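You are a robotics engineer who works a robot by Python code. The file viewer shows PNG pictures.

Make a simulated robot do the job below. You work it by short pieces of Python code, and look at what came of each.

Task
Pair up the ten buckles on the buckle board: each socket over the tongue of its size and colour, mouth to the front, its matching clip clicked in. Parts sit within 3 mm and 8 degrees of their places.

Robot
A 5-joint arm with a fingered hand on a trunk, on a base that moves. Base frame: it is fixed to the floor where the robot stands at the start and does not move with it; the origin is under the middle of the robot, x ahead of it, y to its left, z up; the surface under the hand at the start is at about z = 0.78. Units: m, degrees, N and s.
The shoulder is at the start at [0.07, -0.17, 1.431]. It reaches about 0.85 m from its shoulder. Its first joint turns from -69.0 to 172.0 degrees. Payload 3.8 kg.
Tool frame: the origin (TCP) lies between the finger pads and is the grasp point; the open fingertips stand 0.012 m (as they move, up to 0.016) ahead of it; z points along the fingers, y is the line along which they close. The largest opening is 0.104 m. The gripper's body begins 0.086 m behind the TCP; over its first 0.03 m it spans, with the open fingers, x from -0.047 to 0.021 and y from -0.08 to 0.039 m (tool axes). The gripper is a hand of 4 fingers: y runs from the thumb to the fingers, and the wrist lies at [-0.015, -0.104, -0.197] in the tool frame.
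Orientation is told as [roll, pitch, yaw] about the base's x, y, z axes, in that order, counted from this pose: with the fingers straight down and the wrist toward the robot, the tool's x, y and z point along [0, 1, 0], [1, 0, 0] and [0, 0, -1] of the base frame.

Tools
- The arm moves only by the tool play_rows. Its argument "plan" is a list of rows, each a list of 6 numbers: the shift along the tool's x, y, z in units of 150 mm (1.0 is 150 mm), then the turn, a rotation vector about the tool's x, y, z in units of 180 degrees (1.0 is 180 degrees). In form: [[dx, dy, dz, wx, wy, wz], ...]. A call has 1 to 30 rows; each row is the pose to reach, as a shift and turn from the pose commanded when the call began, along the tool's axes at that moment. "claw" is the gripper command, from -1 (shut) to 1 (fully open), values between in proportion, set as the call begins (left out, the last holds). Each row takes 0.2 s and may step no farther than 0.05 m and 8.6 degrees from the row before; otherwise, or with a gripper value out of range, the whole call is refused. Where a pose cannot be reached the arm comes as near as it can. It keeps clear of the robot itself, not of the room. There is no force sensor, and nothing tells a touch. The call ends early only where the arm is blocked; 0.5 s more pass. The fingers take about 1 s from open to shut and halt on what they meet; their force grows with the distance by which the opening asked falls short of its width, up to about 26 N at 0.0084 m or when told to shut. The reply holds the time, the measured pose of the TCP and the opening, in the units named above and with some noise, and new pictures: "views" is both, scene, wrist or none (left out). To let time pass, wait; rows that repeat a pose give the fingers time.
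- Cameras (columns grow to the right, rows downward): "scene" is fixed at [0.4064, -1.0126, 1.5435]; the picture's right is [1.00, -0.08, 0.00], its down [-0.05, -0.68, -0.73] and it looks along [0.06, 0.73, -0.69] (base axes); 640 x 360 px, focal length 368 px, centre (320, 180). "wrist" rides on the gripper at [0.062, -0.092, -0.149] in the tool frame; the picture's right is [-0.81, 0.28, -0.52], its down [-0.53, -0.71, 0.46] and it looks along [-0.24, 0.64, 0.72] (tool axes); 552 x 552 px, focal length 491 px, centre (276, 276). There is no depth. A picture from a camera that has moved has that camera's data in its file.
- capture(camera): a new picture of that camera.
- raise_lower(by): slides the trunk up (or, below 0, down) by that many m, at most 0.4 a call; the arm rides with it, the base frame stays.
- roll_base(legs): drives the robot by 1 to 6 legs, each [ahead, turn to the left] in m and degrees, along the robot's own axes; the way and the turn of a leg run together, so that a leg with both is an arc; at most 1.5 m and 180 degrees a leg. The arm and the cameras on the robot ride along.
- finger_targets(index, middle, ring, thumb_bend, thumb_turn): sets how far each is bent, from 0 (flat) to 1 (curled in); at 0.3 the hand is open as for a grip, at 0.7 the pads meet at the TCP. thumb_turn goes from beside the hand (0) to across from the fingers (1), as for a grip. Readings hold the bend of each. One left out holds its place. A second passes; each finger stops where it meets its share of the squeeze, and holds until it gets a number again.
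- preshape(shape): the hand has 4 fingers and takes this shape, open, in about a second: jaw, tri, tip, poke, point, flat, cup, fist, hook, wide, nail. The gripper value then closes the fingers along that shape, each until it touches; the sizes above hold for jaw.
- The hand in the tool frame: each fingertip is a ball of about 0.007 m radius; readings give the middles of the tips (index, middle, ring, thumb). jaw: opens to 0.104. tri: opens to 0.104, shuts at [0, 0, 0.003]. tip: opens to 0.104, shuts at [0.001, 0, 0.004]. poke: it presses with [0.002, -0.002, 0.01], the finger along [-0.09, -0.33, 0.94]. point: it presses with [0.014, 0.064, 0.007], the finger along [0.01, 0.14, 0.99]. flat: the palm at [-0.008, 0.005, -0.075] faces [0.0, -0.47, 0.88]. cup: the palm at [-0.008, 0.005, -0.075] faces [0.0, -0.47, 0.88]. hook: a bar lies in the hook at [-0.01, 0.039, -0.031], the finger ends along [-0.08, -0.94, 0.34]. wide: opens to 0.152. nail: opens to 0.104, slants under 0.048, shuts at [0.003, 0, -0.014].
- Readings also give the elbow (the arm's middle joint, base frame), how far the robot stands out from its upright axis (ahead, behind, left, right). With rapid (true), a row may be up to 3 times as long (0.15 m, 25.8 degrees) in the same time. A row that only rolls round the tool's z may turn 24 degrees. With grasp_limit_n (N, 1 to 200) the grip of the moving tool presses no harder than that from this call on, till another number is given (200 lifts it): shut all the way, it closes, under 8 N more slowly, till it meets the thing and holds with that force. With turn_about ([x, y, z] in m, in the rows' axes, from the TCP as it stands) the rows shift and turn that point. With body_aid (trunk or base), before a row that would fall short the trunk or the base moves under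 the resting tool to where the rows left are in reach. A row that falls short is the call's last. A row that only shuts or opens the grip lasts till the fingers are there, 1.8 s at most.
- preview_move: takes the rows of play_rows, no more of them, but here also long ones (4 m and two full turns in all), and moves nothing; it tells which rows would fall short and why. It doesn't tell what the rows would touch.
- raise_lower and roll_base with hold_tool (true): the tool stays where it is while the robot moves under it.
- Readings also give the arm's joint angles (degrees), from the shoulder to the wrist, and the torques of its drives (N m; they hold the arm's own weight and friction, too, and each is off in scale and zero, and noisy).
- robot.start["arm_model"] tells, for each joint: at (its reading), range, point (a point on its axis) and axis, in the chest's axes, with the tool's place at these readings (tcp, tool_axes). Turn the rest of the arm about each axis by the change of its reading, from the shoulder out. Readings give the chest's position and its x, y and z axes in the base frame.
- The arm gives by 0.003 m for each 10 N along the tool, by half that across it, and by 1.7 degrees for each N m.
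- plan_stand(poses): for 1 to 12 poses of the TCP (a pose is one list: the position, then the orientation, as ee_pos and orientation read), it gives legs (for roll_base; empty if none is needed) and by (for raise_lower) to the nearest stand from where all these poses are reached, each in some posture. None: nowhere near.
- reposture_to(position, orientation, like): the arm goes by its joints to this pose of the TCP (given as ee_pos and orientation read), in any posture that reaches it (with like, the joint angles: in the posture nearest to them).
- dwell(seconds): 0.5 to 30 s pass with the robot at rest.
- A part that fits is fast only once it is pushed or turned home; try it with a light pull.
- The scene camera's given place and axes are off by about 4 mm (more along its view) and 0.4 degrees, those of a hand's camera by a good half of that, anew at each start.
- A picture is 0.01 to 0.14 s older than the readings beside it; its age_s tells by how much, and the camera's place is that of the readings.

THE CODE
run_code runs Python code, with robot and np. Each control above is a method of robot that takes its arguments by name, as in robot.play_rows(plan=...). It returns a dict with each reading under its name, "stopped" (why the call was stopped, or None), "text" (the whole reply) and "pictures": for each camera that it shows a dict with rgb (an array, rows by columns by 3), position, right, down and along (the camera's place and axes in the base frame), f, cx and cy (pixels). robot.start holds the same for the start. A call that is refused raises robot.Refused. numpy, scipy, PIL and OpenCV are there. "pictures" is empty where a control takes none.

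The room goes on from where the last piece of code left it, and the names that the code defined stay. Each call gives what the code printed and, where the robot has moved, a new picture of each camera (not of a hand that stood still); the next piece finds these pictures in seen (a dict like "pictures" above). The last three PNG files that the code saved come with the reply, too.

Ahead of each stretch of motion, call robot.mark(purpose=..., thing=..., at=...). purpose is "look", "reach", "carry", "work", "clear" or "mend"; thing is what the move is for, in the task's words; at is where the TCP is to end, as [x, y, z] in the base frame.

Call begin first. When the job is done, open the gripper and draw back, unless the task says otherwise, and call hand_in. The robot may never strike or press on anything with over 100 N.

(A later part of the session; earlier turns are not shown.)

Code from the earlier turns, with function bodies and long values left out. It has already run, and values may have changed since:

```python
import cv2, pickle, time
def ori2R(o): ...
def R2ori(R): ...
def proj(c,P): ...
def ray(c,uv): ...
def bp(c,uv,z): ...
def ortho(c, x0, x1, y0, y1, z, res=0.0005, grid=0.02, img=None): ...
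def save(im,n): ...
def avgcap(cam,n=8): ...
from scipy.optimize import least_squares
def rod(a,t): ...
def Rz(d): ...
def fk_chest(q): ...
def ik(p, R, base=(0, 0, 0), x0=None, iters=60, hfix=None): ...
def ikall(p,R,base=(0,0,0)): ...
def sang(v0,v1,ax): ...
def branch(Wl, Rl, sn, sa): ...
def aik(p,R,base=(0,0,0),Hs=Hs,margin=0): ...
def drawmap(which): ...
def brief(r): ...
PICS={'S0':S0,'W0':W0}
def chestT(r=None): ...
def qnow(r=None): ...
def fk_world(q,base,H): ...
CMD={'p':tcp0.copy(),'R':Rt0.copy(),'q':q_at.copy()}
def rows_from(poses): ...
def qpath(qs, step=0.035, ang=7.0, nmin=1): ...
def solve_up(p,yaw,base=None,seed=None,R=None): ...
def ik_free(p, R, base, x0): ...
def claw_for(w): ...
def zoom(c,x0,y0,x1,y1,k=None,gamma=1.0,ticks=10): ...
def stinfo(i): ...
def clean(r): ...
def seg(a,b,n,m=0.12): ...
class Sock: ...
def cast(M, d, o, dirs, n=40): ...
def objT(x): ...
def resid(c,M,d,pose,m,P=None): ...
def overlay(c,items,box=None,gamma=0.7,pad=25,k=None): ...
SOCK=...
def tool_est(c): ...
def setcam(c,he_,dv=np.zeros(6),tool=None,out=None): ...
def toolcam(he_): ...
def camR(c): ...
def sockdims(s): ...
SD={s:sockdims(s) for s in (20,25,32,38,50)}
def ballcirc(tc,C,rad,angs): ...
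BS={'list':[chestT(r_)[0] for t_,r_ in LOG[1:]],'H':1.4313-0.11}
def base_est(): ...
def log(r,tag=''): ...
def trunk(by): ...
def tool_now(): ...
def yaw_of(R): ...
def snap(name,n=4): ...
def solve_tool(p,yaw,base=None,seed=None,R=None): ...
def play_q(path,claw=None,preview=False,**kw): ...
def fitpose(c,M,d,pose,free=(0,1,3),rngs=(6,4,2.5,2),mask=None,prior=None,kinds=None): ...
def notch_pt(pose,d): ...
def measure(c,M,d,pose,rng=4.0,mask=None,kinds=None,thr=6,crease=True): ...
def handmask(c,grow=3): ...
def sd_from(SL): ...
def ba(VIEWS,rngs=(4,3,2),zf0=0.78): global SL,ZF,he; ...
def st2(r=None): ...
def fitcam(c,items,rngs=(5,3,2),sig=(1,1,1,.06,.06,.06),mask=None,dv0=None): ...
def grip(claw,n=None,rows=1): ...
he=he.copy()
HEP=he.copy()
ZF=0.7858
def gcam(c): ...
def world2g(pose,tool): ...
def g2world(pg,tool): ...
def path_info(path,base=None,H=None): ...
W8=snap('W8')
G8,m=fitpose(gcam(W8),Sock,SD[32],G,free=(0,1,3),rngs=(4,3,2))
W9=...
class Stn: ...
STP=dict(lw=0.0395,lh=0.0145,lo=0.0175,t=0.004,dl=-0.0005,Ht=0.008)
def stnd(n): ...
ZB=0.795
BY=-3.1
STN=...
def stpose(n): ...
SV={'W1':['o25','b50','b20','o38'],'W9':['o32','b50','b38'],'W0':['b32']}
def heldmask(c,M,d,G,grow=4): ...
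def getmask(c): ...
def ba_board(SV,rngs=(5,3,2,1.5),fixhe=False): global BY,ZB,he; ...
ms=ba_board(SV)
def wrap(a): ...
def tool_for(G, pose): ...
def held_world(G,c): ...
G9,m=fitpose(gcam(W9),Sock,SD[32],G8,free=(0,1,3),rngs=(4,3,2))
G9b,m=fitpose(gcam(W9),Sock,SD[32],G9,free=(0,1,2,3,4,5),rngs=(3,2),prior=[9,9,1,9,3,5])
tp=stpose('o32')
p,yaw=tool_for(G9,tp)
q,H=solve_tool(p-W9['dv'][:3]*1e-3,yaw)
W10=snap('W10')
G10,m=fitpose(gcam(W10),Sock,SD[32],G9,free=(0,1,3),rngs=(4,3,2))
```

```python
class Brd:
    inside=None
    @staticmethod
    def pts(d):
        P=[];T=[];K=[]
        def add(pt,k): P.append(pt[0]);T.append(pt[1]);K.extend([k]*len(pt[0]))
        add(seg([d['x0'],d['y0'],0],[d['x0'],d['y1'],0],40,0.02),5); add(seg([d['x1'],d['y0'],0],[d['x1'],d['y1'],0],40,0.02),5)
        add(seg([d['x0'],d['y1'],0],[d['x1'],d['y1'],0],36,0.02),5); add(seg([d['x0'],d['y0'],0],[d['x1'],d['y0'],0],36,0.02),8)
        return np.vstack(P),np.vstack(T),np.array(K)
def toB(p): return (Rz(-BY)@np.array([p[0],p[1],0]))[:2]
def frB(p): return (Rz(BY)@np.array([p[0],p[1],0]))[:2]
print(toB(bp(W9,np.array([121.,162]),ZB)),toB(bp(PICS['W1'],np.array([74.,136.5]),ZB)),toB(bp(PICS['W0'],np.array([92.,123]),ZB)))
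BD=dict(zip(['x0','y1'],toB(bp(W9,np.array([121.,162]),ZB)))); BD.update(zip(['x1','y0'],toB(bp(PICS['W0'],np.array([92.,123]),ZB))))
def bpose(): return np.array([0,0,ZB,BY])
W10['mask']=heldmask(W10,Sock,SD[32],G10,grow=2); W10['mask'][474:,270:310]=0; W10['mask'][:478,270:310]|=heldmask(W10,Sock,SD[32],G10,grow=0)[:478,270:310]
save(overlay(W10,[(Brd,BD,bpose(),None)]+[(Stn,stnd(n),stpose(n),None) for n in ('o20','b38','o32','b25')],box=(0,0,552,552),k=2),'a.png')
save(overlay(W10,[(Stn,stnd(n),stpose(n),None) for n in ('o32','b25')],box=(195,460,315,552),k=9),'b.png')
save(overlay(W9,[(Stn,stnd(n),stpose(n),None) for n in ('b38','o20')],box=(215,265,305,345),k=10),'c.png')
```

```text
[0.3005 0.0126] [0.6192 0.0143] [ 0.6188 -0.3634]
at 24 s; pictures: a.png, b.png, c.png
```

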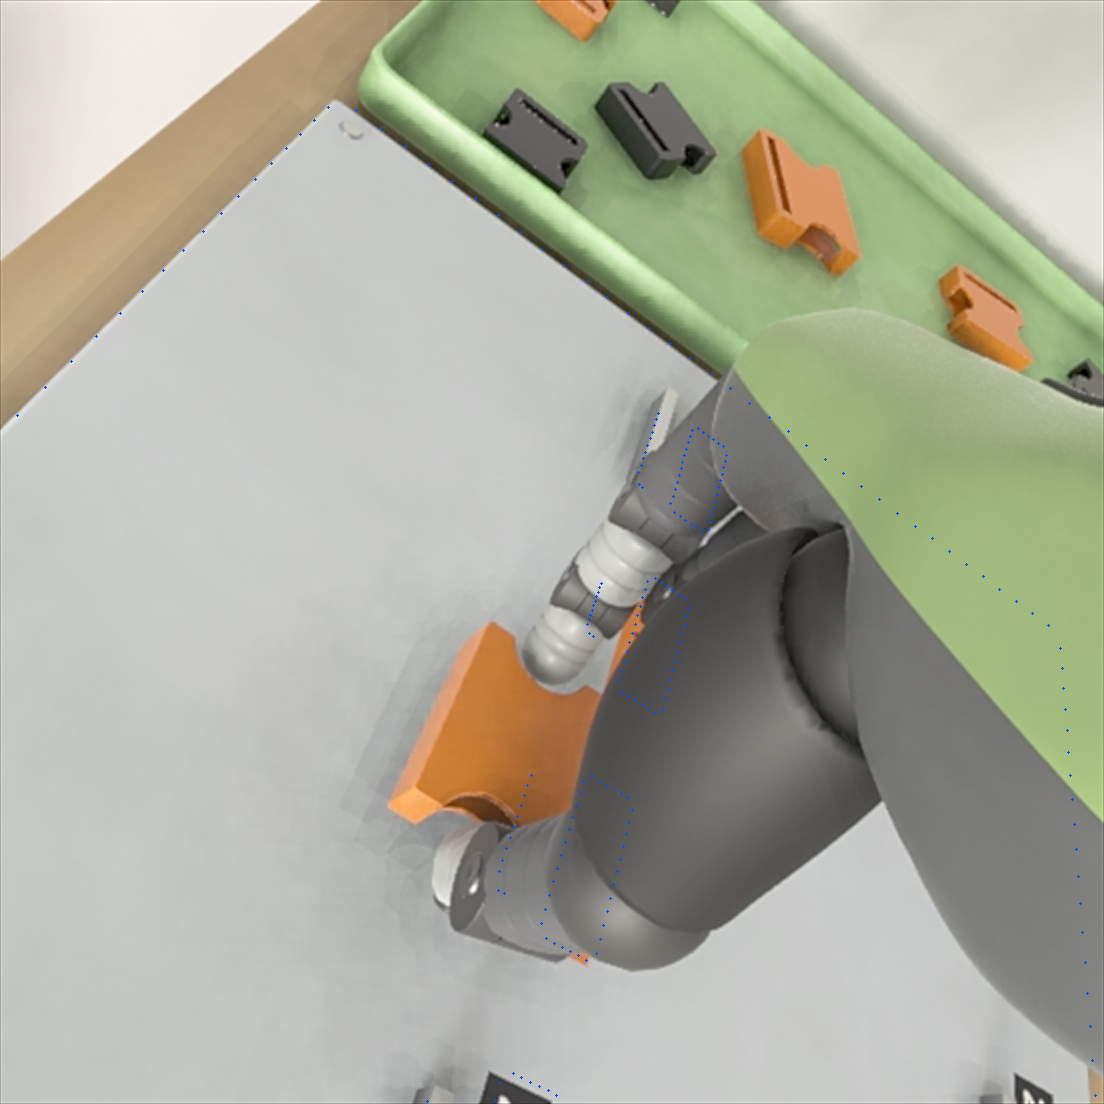

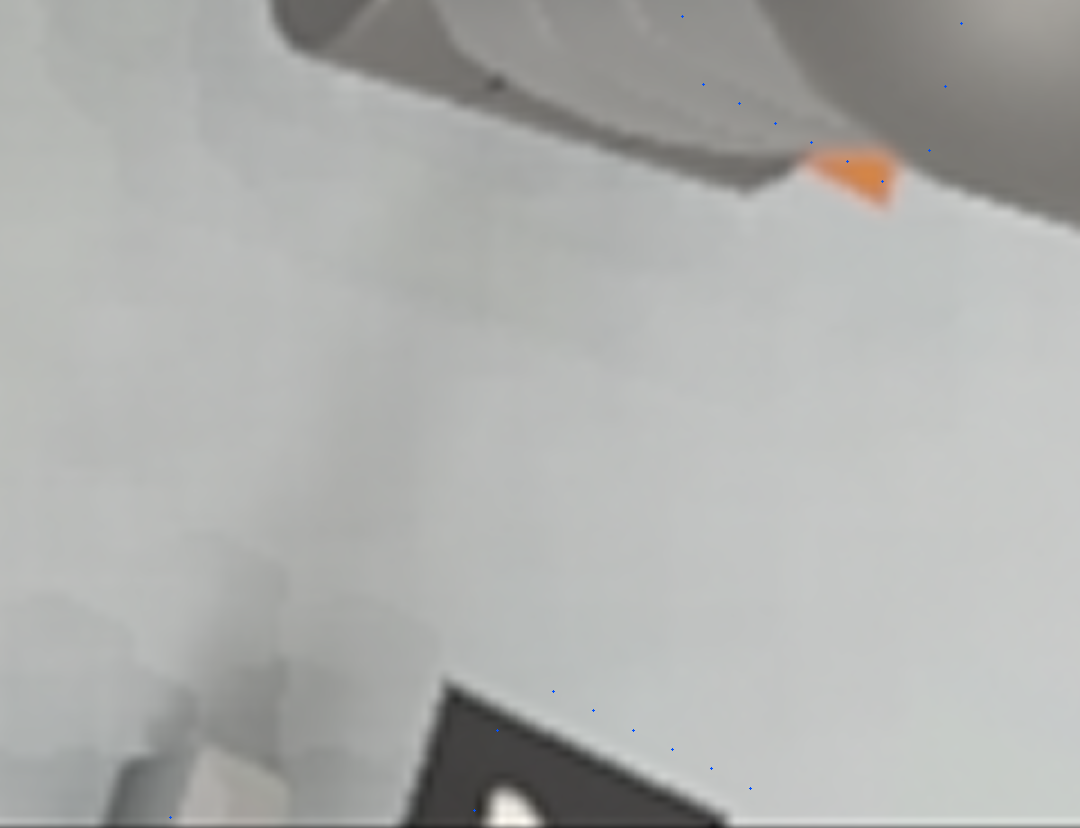

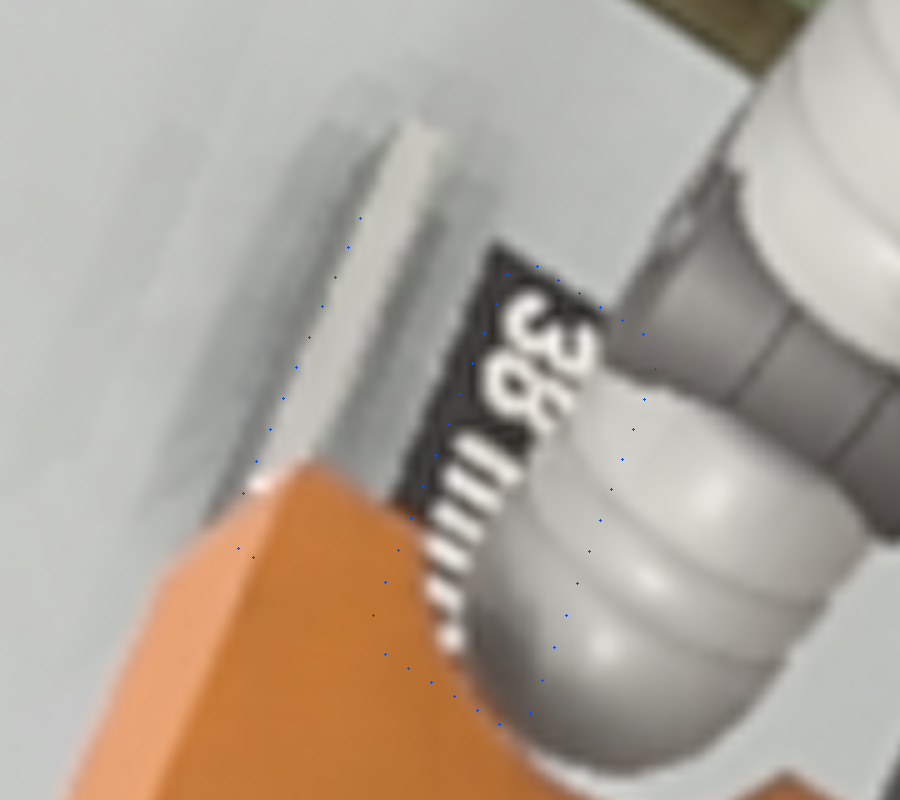

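```python
FRONT=['b38','o20','o32','b25','o50']; BACK=['o25','b50','b20','o38','b32']
BM=dict(xf=toB(STN['o32'])[0],xb=toB(STN['b50'])[0],**{n:toB(STN[n])[1] for n in STN},**BD); BM['b25']-=0.001
def stpose(n,BM_=None,z=None,by=None):
    B=BM if BM_ is None else BM_; z=ZB if z is None else z; by=BY if by is None else by
    p=Rz(by)@np.array([B['xf'] if n in FRONT else B['xb'],B[n],0]); return np.array([p[0],p[1],z,by])
def _stpts(d):
    P=[];T=[];K=[]
    def add(pt,k): P.append(pt[0]);T.append(pt[1]);K.extend([k]*len(pt[0]))
    a,b,w=d['lo']-d['lh']/2,d['lo']+d['lh']/2,d['lw']/2
    add(seg([a,w,0],[a,-w,0],24,0.03),5); add(seg([b,-w,0],[b,w,0],24,0.03),5)
    add(seg([a,-w,0],[b,-w,0],12,0.08),5); add(seg([b,w,0],[a,w,0],12,0.08),5)
    add(seg([-d['t']/2,d['len']/2,0],[-d['t']/2,-d['len']/2,0],10,0.12),6)
    add(seg([-d['t']/2,-d['len']/2,0],[d['t']/2,-d['len']/2,0],2,0.33),7)
    return np.vstack(P),np.vstack(T),np.array(K)
Stn.pts=staticmethod(_stpts)
def hull(c,M,d,pose,grow=2,cam=None):
    t,R=objT(pose) if not isinstance(pose,tuple) else pose
    uv=proj(c if cam is None else cam,M.pts(d)[0]@R.T+t); mk=np.zeros((552,552),np.uint8)
    if np.abs(uv).max()<3000: cv2.fillConvexPoly(mk,cv2.convexHull(np.int32(uv)),1)
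    return cv2.dilate(mk,np.ones((2*grow+1,2*grow+1),np.uint8))
def samp(c,uv): 
    q=(uv-0.5).astype(np.float32); return cv2.remap(c['rgb'].astype(np.float32),q[:,0:1],q[:,1:2],cv2.INTER_LINEAR)[:,0]
def sub(m,k): return {kk:(v[k] if isinstance(v,np.ndarray) and len(v)==len(k) else v) for kk,v in m.items()}
def isboard(col): return (col.mean(1)>105)&(col.max(1)-col.min(1)<0.13*col.mean(1))
def meas_stn(c,n,d,pose,rng):
    if (camR(c)[2]@(pose[:3]-c['position']))<0.08: return dict(idx=np.zeros(0,int),uv=np.zeros((0,2)),nr=np.zeros((0,2)),w=np.zeros(0))
    m=measure(c,Stn,d,pose,rng=rng,mask=c.get('occ'))
    if len(m['idx'])==0: return m
    K=Stn.pts(d)[2][m['idx']]; a=samp(c,m['uv']+1.8*m['nr']); b=samp(c,m['uv']-1.8*m['nr'])
    isl=(lambda col:(col[:,0]-col[:,2]>70)) if n[0]=='o' else (lambda col:col.mean(1)<58)
    hm=handmask(c)[m['uv'][:,1].astype(int).clip(0,551),m['uv'][:,0].astype(int).clip(0,551)]>0
    lab=isl(b)&isboard(a)
    if n[0]=='b': lab&=(~hm)|(b.mean(1)<42)
    m=sub(m,np.where(K==5,lab,(~hm)&(rng<3.5))); m['w']=m['w']*np.where(Stn.pts(d)[2][m['idx']]==5,0.75,0.6)
    return m
def meas_brd(c,B,pose,rng):
    mk=handmask(c,5)|c['occ'] if 'occ' in c else handmask(c,5)
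    P=Brd.pts(B)[0]@Rz(pose[3]).T+pose[:3]; fr=(P-c['position'])@camR(c)[2]>0.05
    m=measure(c,Brd,B,pose,rng=rng,mask=mk,kinds=[5])
    if len(m['idx'])==0: return m
    a=samp(c,m['uv']+2.5*m['nr']); b=samp(c,m['uv']-2.5*m['nr'])
    m=sub(m,(isboard(a)^isboard(b))&fr[m['idx']]); m['w']=m['w']*0.6; return m
BK=['xf','xb','x0','x1','y1']+FRONT+BACK
def ba_board(vs,rngs=(4,2.5,1.5),hesig=[.5,.5,.6,.13,.12,.15],zprior=None):
    global he,ZB,BY
    names=FRONT+BACK; nb=len(BK); BM0=dict(BM)
    x=np.r_[he,(ZB-0.795)*1e3,BY,STP['lw']*1e3,STP['lh']*1e3,STP['lo']*1e3,STP['dl']*1e3,[BM[k]*1e3 for k in BK],np.concatenate([PICS[v].get('dv',np.zeros(6)) for v in vs])]
    def un(x):
        B=dict(BM); B.update(zip(BK,x[12:12+nb]*1e-3)); i=12+nb; dv={v:x[i+6*j:i+6*j+6] for j,v in enumerate(vs)}; z=0.795+x[6]*1e-3
        po={n:stpose(n,B,z,x[7]) for n in names}; po['B']=np.array([0,0,z,x[7]])
        dd={n:dict(STP,lw=x[8]*1e-3,lh=x[9]*1e-3,lo=x[10]*1e-3,len=(int(n[1:])+x[11])*1e-3) for n in names}; dd['B']=B
        return x[:6],z,dv,po,dd
    for rng in rngs:
        h,z,dv,po,dd=un(x); ms={}
        for v in vs:
            c=setcam(PICS[v],h,dv[v])
            for n in names+['B']:
                if n in c.get('skip',()): continue
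                m=meas_stn(c,n,dd[n],po[n],rng) if n!='B' else meas_brd(c,dd[n],po[n],rng)
                if len(m['idx'])>=3: ms[v,n]=m
        def f(x):
            h,z,dv,po,dd=un(x); R_=[]; PP={n:(Stn if n!='B' else Brd).pts(dd[n])[0] for n in {k[1] for k in ms}}
            cs={v:setcam(PICS[v],h,dv[v],out={}) for v in vs}
            for (v,n),m in ms.items():
                e=resid(cs[v],None,None,po[n],m,P=PP[n])/0.5; R_.append(e/(1+(e/(0.7*rng))**2)**0.25)
            for v in vs: R_.append(dv[v]/PICS[v].get('sig',[.6,.6,.5,.12,.12,.12]))
            R_.append((h-HEP)/hesig); R_.append([(x[10]-18)/0.3,(x[11]+1)/0.5]); R_.append([(dd['B'][k]-BM0[k])/0.01 for k in BK])
            if zprior: R_.append([(z-zprior[0])/zprior[1]])
            return np.concatenate(R_)
        sol=least_squares(f,x,method='lm',max_nfev=3000); x=sol.x
    h,z,dv,po,dd=un(x); he=h.copy(); ZB=z; BY=x[7]; STP.update(lw=x[8]*1e-3,lh=x[9]*1e-3,lo=x[10]*1e-3,dl=x[11]*1e-3); BM.update(dd['B'])
    for v in vs: PICS[v]['dv']=dv[v]; setcam(PICS[v],he,dv[v])
    sd=np.sqrt(np.diag(np.linalg.inv(sol.jac.T@sol.jac)))
    print('he',he,'z %.4f +- %.2f'%(z,sd[6]),'yaw %.2f %.2f'%(BY,sd[7]),{k:float(round(v*1e3,2)) for k,v in STP.items()},'rms',np.sqrt(np.mean(sol.fun**2)))
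    for v in vs: print(v,dv[v],{n:len(m['idx']) for (vv,n),m in ms.items() if vv==v})
    print({k:(float(round(BM[k]*1e3,1)),float(round(s_,1))) for k,s_ in zip(BK,sd[12:])})
    return ms
W9['occ']=hull(W9,Sock,SD[32],G9,cam=gcam(W9)); W10['occ']=hull(W10,Sock,SD[32],G10,cam=gcam(W10))
ms=ba_board(['W0','W1','W9','W10'],rngs=(5,4,2.5,1.5))
def show_board(c,ms,v,box=(0,0,552,552),k=2,extra=[]):
    return overlay(c,[((Stn,stnd(n),stpose(n),m) if n!='B' else (Brd,BM,bpose(),m)) for (vv,n),m in ms.items() if vv==v]+extra,box=box,k=k)
save(show_board(W10,ms,'W10'),'a.png')
G10,m=fitpose(gcam(W10),Sock,SD[32],G10,free=(0,1,3),rngs=(3,2)); print(G10,m['rms'],m['n'])
G10b,mb=fitpose(gcam(W10),Sock,SD[32],G10,free=(0,1,2,3,4,5),rngs=(3,2),prior=[9,9,0.7,9,2,5]); print(G10b,mb['rms'],mb['n'],mb['sd'])
for G_ in (G10,G10b):
    hw,_=held_world(G_,W10); tp=stpose('o32'); print('offset mm',Rz(-BY)@(hw[:3]-tp[:3])*1000,hw[3]-BY)
save(overlay(gcam(W10),[(Sock,SD[32],G10b,mb)],pad=15),'b.png')
```

```text
he [-0.1085 -2.3782 -7.5275 -0.0908  0.0301 -0.2587] z 0.7944 +- 1.17 yaw -3.22 0.13 {'lw': 39.42, 'lh': 14.44, 'lo': 18.12, 't': 4.0, 'dl': -1.0, 'Ht': 8.0} rms 0.20641433999726377
W0 [-0.2925 -0.0063  0.0299  0.0159 -0.0113  0.0503] {'b32': 72, 'B': 9}
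W1 [ 0.16   -0.0482  0.0041 -0.007  -0.0098  0.0554] {'o25': 81, 'b50': 84, 'b20': 84, 'o38': 84, 'b32': 6, 'B': 39}
W9 [-0.5064 -0.2107 -0.3836 -0.0017  0.0369 -0.1255] {'b38': 31, 'o32': 78, 'b50': 76, 'B': 41}
W10 [0.6415 0.2971 0.3496 0.0067 0.0464 0.0783] {'b38': 4, 'o20': 8, 'o32': 4, 'b25': 11, 'b20': 14, 'B': 33}
{'xf': (432.7, 0.9), 'xb': (578.1, 1.2), 'x0': (300.0, 0.9), 'x1': (619.4, 1.3), 'y1': (13.1, 1.6), 'b38': (-36.4, 1.5), 'o20': (-101.6, 10.0), 'o32': (-167.5, 1.1), 'b25': (-233.8, 1.0), 'o50': (-307.0, 10.0), 'o25': (-29.8, 1.5), 'b50': (-105.2, 1.3), 'b20': (-178.2, 1.1), 'o38': (-245.3, 1.1), 'b32': (-317.6, 1.1)}
[ 0.0159 -0.0008 -0.0104 -1.7681  0.      0.    ] 0.3356425334010754 46
[ 0.0154 -0.0017 -0.0102 -2.1317 -0.9841  1.368 ] 0.33541286494287986 46 [0.3526 0.5996 0.6414 0.4316 0.8897 1.0351]
offset mm [ 0.4266 -0.3928 20.9273] -1.5923637049889567
offset mm [-0.0966 -1.2453 21.1449] -1.9676555306248487
at 24 s; pictures: a.png, b.png
```

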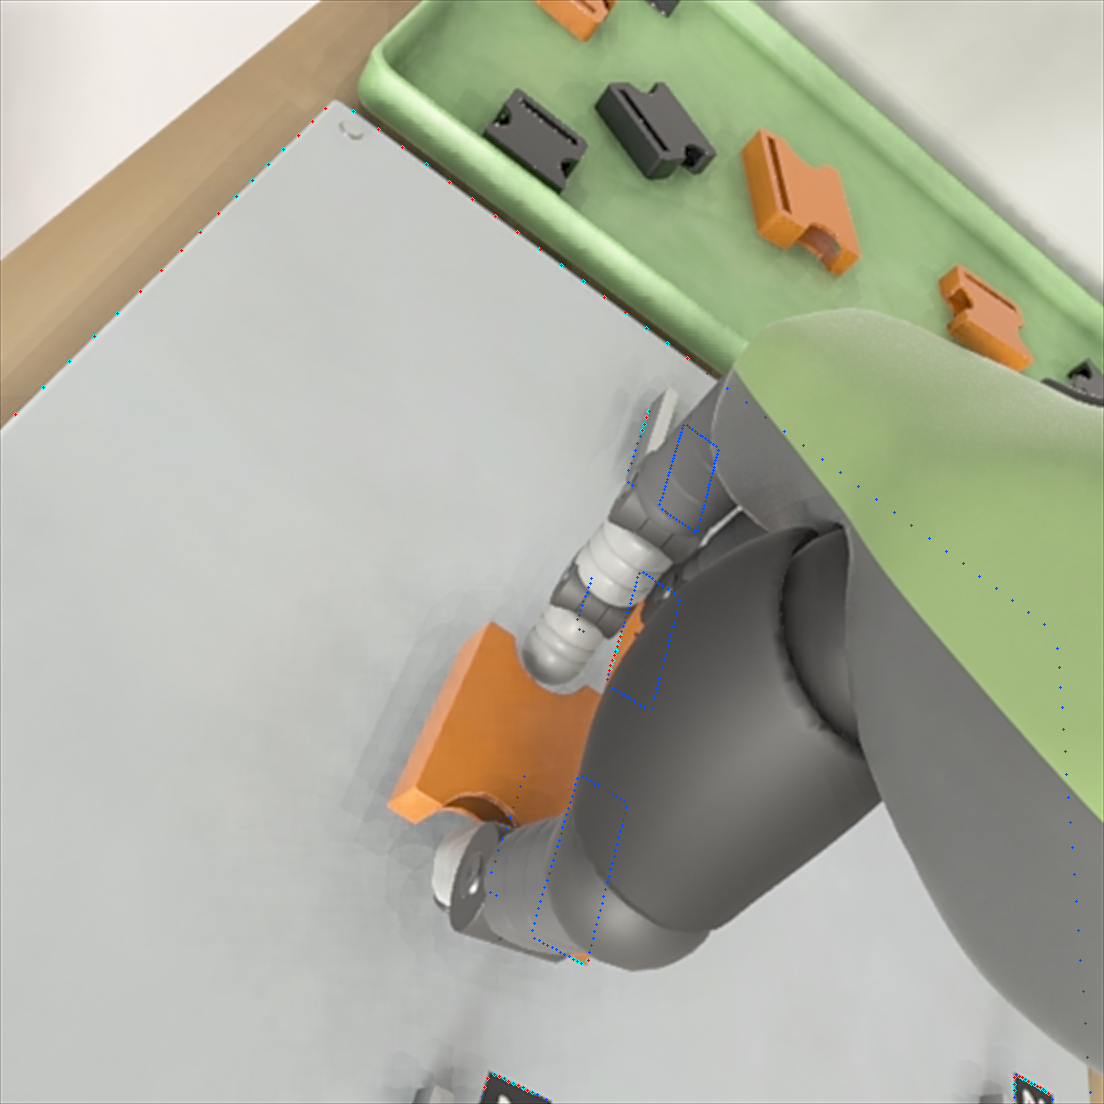

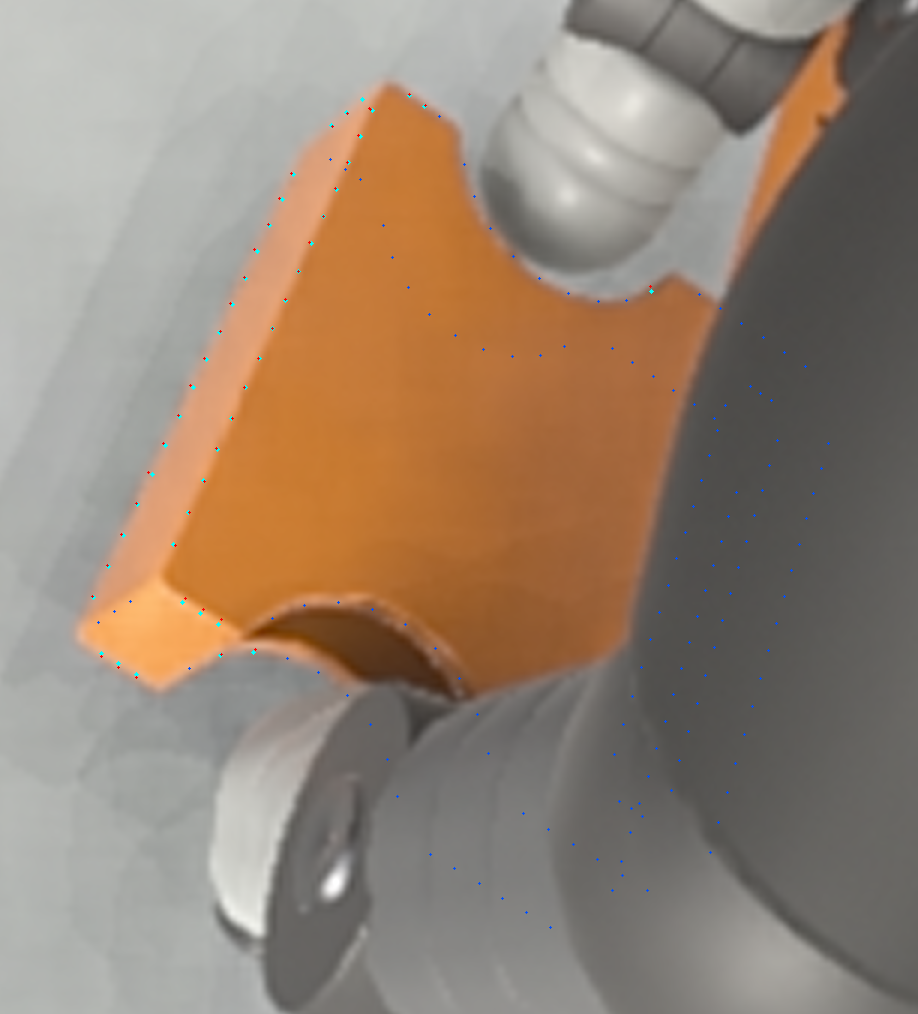

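```python
def handmask(c,grow=1):
    m=np.zeros((552,552),np.uint8)
    cv2.fillPoly(m,[np.array([(552,195),(520,188),(470,166),(430,152),(395,157),(368,176),(355,200),(352,255),(325,290),(300,330),(287,375),(283,415),(272,440),(275,480),(310,498),(350,490),(375,460),(440,410),(470,460),(510,510),(552,545)])],1)
    ft=np.array(c['st']['fingertips']); cc=toolcam(he)
    th=proj(cc,ft[3]); ix=proj(cc,ft[0]); I=lambda p:tuple(np.int32(np.round(p)))
    rt=0.007*491/np.linalg.norm(ft[3]-cc['position'])
    cv2.circle(m,I(th),int(rt+3),1,-1)
    cv2.line(m,I(th+[22,6]),(310,448),1,62)
    cv2.line(m,I(ix),I(ix+[28,-40]),1,35); cv2.line(m,I(ix+[25,-38]),(360,215),1,50)
    return cv2.dilate(m,np.ones((2*grow+1,2*grow+1),np.uint8))
G10,m=fitpose(gcam(W10),Sock,SD[32],G10,free=(0,1,2,3,4,5),rngs=(3,2),prior=[9,9,0.5,9,1.5,3]); print(G10,m['rms'],m['n'],m['sd'])
def correct(c,G,target,keep_z=None):
    # new tool pose (in command coordinates) that brings the held part to target
    hw,_=held_world(G,c); dyaw=wrap(target[3]-hw[3]); pt,Rt=c['toolfit']
    pn=np.array(target[:3])+Rz(dyaw)@(pt-hw[:3])
    p0,R0_=c['tool']
    return p0+(pn-pt),yaw_of(R0_)+dyaw,Rz(-BY)@(hw[:3]-target[:3])*1000,-dyaw
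p,yaw,off,dy=correct(W10,G10,stpose('o32')); print(p,yaw,off,dy)
p[2]=ZB+0.0125
q,H=solve_tool(p,yaw); print(q-CMD['q'],H-BS['H'])
r=play_q(qpath([q])); st2(); r=trunk(H-BS['H']); st2()
W11=snap('W11')
G11,m=fitpose(gcam(W11),Sock,SD[32],G10,free=(0,1,2,3,4,5),rngs=(5,3,2),prior=[9,9,1,9,3,10]); print(G11,m['rms'],m['n'],m['sd'])
save(overlay(gcam(W11),[(Sock,SD[32],G11,m)],pad=30),'b.png')
```

```text
[ 0.0156 -0.0013 -0.0104 -1.9561 -0.5689  0.9318] 0.32748790593320903 50 [0.2635 0.388  0.4703 0.3463 0.7418 0.7834]
[ 0.4064 -0.1903  0.8044] 88.65858078383994 [ 0.0959 -0.8346 21.0178] -1.784943623653902
[-0.6615  0.8487  0.1689  0.9238 -0.7193] -0.022129071732533756
z cmd 0.8290 ee [0.4068, -0.1908, 0.828] [0.2, 0.2, 88.4] w 0.0343 tips [0.0, 0.0249, 0.0049] [0.002, -0.025, 0.0036] tq [-5.54  8.23  0.71  0.63  0.02] dq [ 0.    0.18 -0.15  0.14  0.45]
z cmd 0.8069 ee [0.4067, -0.1913, 0.8083] [0.1, 0.2, 88.4] w 0.0342 tips [0.0, 0.0249, 0.0049] [0.002, -0.025, 0.0036] tq [-5.5   7.64  0.78  0.57  0.02] dq [ 0.    0.08 -0.05 -0.06  0.45]
[ 0.0157 -0.0015 -0.0098 -1.7028 -0.8665  0.6493] 0.31467478073323396 50 [0.2957 0.555  0.8421 0.3609 0.898  0.8722]
at 25 s; pictures: scene, wrist, b.png
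```

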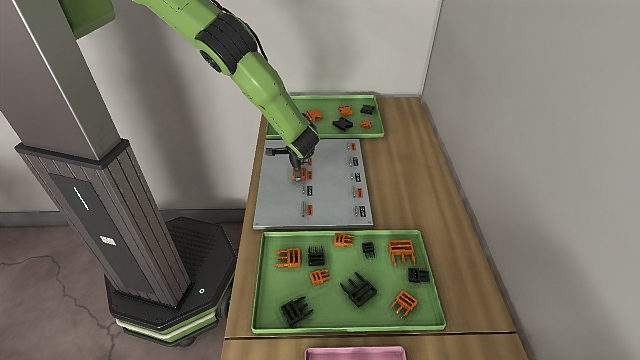

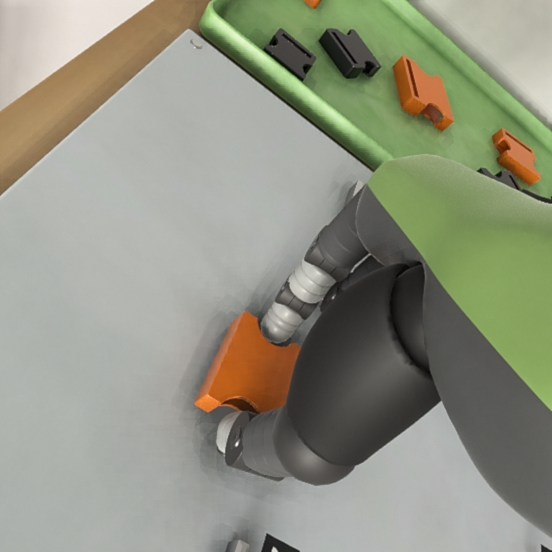

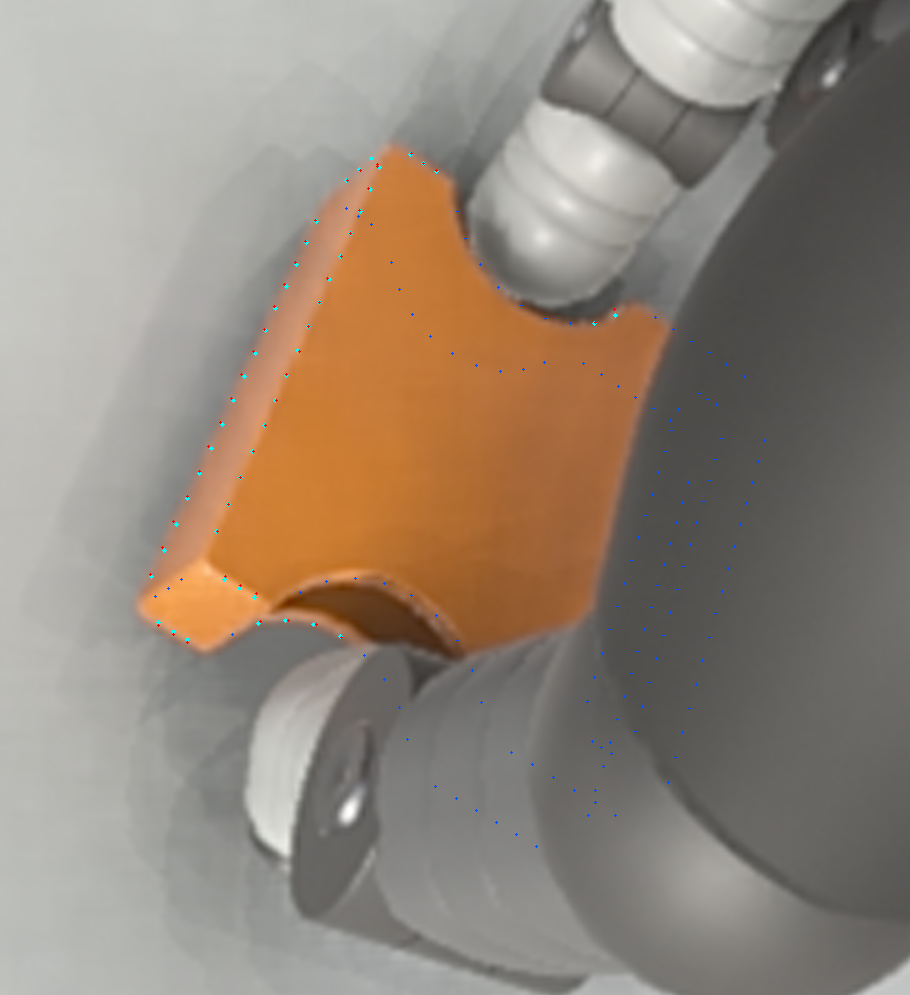

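```python
r=trunk(-0.002); st2(); print(r['chest position'],BS['H'])
W12=snap('W12'); W12['occ']=hull(W12,Sock,SD[32],G11,cam=gcam(W12)); W11['occ']=hull(W11,Sock,SD[32],G11,cam=gcam(W11))
ms=ba_board(['W0','W1','W9','W10','W11','W12'],rngs=(4,2.5,1.5))
for c in (W11,W12): print(c['toolfit'][0],held_world(G11,c)[0],stpose('o32'))
```

```text
z cmd 0.8049 ee [0.407, -0.1907, 0.8049] [0.2, 0.0, 88.3] w 0.0342 tips [0.0, 0.0249, 0.0049] [0.0005, -0.0251, 0.0037] tq [-5.81  8.85  0.04  0.69  0.11] dq [ 0.    0.08 -0.15  0.04  0.45]
[-0.1347, -0.1007, 1.3572] 1.3582406669149536
he [-0.0997 -2.3875 -7.5275 -0.0871  0.0702 -0.2771] z 0.7940 +- 0.98 yaw -3.15 0.13 {'lw': 39.47, 'lh': 14.45, 'lo': 18.14, 't': 4.0, 'dl': -0.96, 'Ht': 8.0} rms 0.2056743422461207
W0 [-0.3127  0.0184  0.0173  0.0125 -0.0048  0.0613] {'b32': 72, 'B': 9}
W1 [ 0.2186 -0.066   0.0261 -0.031  -0.0158  0.1181] {'o25': 81, 'b50': 84, 'b20': 84, 'o38': 84, 'b32': 4, 'B': 39}
W9 [-0.5948 -0.1416 -0.4075 -0.0156  0.0269 -0.0649] {'b38': 31, 'o32': 77, 'b50': 77, 'B': 42}
W10 [ 0.4939  0.3369  0.2367 -0.0158  0.0372  0.1298] {'b38': 8, 'o20': 7, 'o32': 4, 'b25': 11, 'b20': 14, 'B': 33}
W11 [ 0.2336  0.1069  0.0823  0.0062  0.0327 -0.08  ] {'b25': 13, 'B': 34}
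W12 [-0.0318 -0.239   0.045   0.0269  0.0481 -0.0979] {'b25': 13, 'B': 34}
{'xf': (432.3, 0.8), 'xb': (577.8, 1.1), 'x0': (299.5, 0.8), 'x1': (619.0, 1.2), 'y1': (12.7, 1.5), 'b38': (-36.8, 1.4), 'o20': (-101.5, 10.0), 'o32': (-168.0, 1.0), 'b25': (-234.4, 0.9), 'o50': (-307.0, 10.0), 'o25': (-30.3, 1.3), 'b50': (-105.8, 1.2), 'b20': (-178.9, 1.0), 'o38': (-246.0, 1.0), 'b32': (-317.8, 1.0)}
[ 0.4066 -0.1902  0.807 ] [ 0.4222 -0.192   0.7972 -3.1289] [ 0.4224 -0.1915  0.794  -3.1491]
[ 0.4064 -0.1904  0.805 ] [ 0.422  -0.1923  0.7951 -3.1467] [ 0.4224 -0.1915  0.794  -3.1491]
at 26 s; pictures: scene, wrist
```

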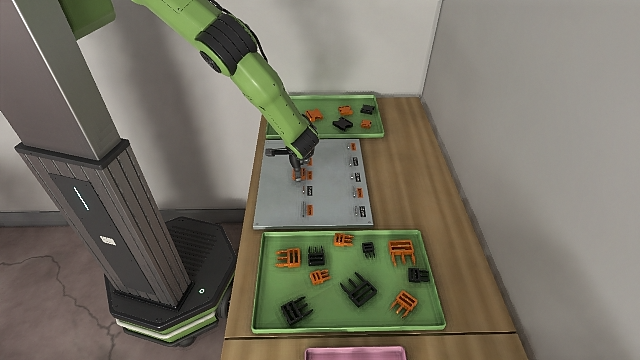

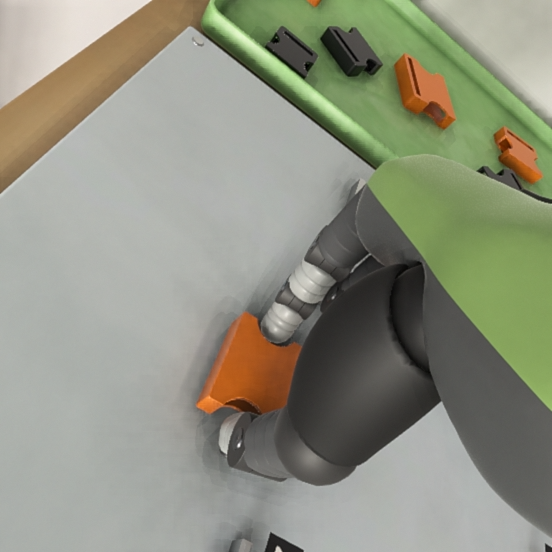

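```python
robot.mark(purpose='clear',thing='orange 32 mm socket',at=[0.4066,-0.19,0.86])
r=grip(claw_for(0.049)); st2()
ZB=0.7935
for n in ('W2','W3','W4','W5','W8'): setcam(PICS[n],he,PICS[n].get('dv',np.zeros(6)))
W8['occ']=hull(W8,Sock,SD[32],G8,cam=gcam(W8))
save(ortho(W8,0.3,0.74,0.0,0.28,ZF+0.011,res=0.0004,grid=0.02),'a.png')
save(ortho(W9,0.3,0.5,0.0,0.28,ZF+0.01,res=0.0003,grid=0.02),'b.png')
save(ortho(PICS['W1'],0.58,0.74,0.0,0.22,ZF+0.01,res=0.0003,grid=0.02),'c.png')
```

```text
z cmd 0.8049 ee [0.407, -0.1908, 0.8052] [0.2, 0.1, 88.4] w 0.0488 tips [0.0002, 0.0315, 0.0038] [0.0005, -0.0332, 0.0033] tq [-5.06  7.93  0.3   0.56  0.  ] dq [ 0.    0.08 -0.05  0.04  0.45]
at 27 s; pictures: scene, wrist, a.png, b.png, c.png
```

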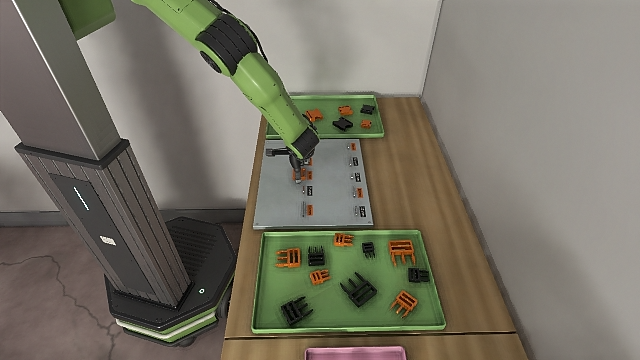

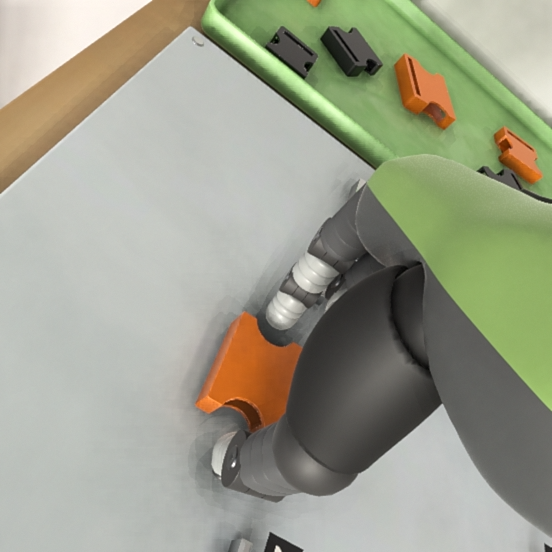

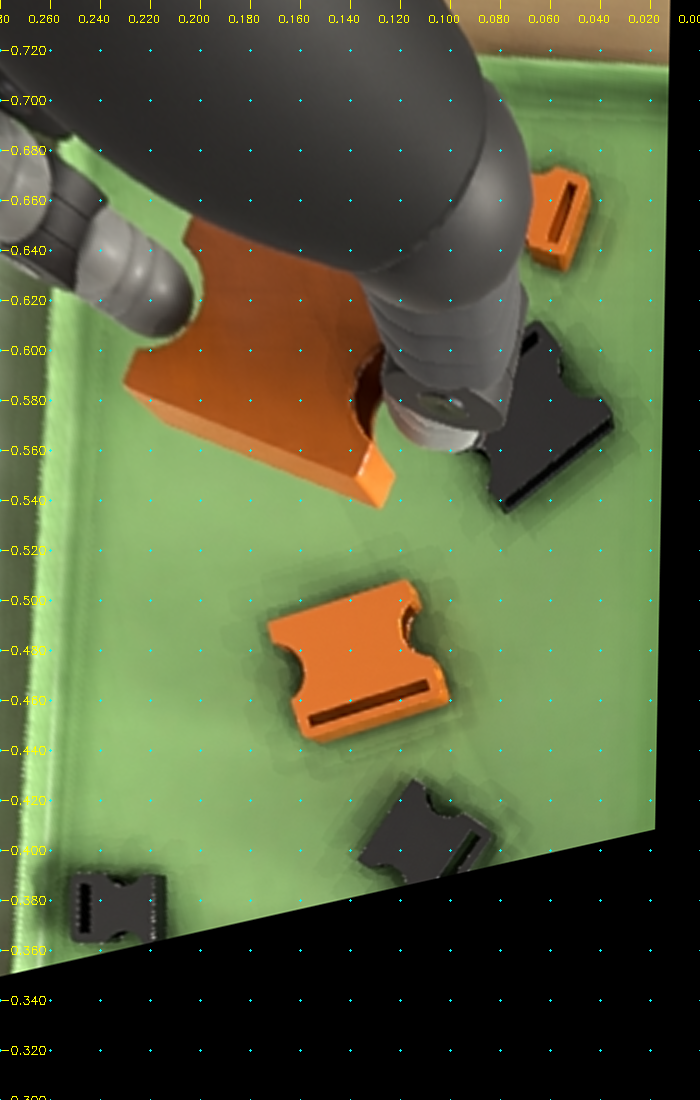

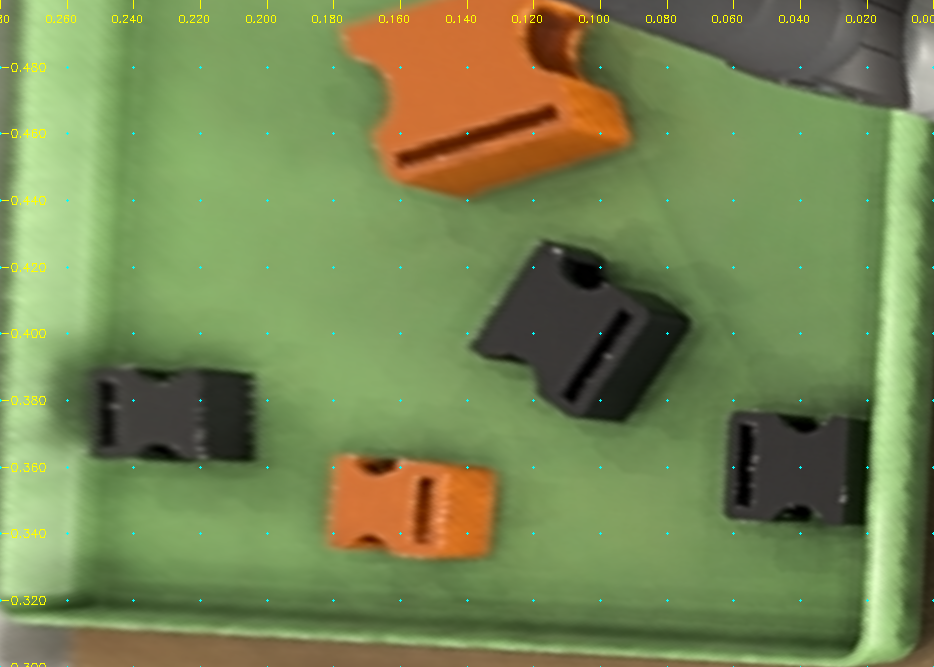

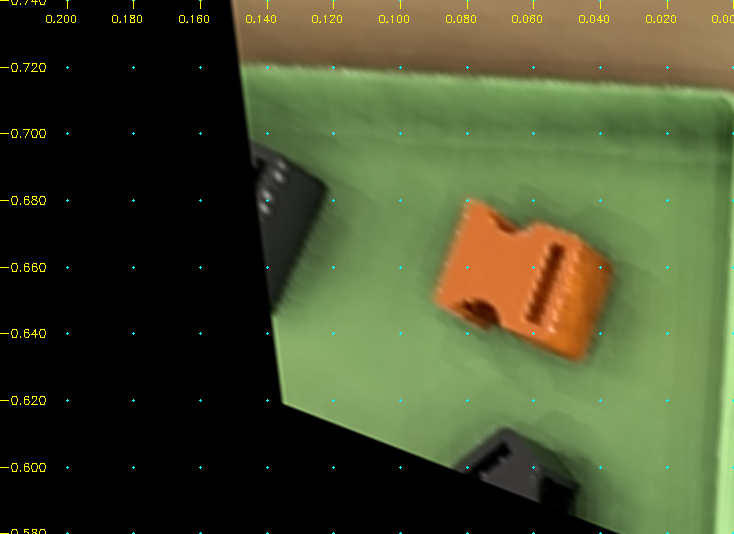

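```python
SOCK.update(o20=np.array([0.347,0.1525,ZF,-93]),b25=np.array([0.3605,0.0565,ZF,87]),o25=np.array([0.655,0.057,ZF,-111]),b38=np.array([0.672,0.147,ZF,-114]))
for k,v in (('o20','W9'),('b25','W9'),('o25','W1'),('b20','W4'),('b32','W4'),('o50','W4'),('o38','W2'),('b50','W2')):
    p=np.array(SOCK[k]); p[2]=ZF; SOCK[k],m=fitpose(PICS[v],Sock,SD[int(k[1:])],p,rngs=(4,3,2)); print(k,SOCK[k],round(m['rms'],2),m['n'])
W0=PICS['W0']
save(zoom(W0,0,250,200,450,k=6)[0],'a.png'); save(zoom(W0,120,100,290,330,k=5,gamma=0.6)[0],'b.png')
save(np.hstack([zoom(W10,492,150,552,210,k=9,gamma=0.5)[0],zoom(W12,492,140,552,200,k=9,gamma=0.5)[0]]),'c.png')
```

```text
o20 [  0.347    0.1534   0.7858 -95.5039] 0.42 120
b25 [ 0.3604  0.056   0.7858 86.437 ] 0.49 117
o25 [   0.655     0.056     0.7858 -108.841 ] 0.22 112
b20 [ 0.3775  0.2469  0.7858 89.8353] 0.36 122
b32 [   0.3941    0.0988    0.7858 -124.4593] 0.24 118
o50 [  0.4591   0.132    0.7858 197.3868] 0.18 118
o38 [ 0.5941  0.1756  0.7858 97.7421] 0.22 127
b50 [ 0.5899  0.0834  0.7858 38.3928] 0.37 125
at 27 s; pictures: a.png, b.png, c.png
```

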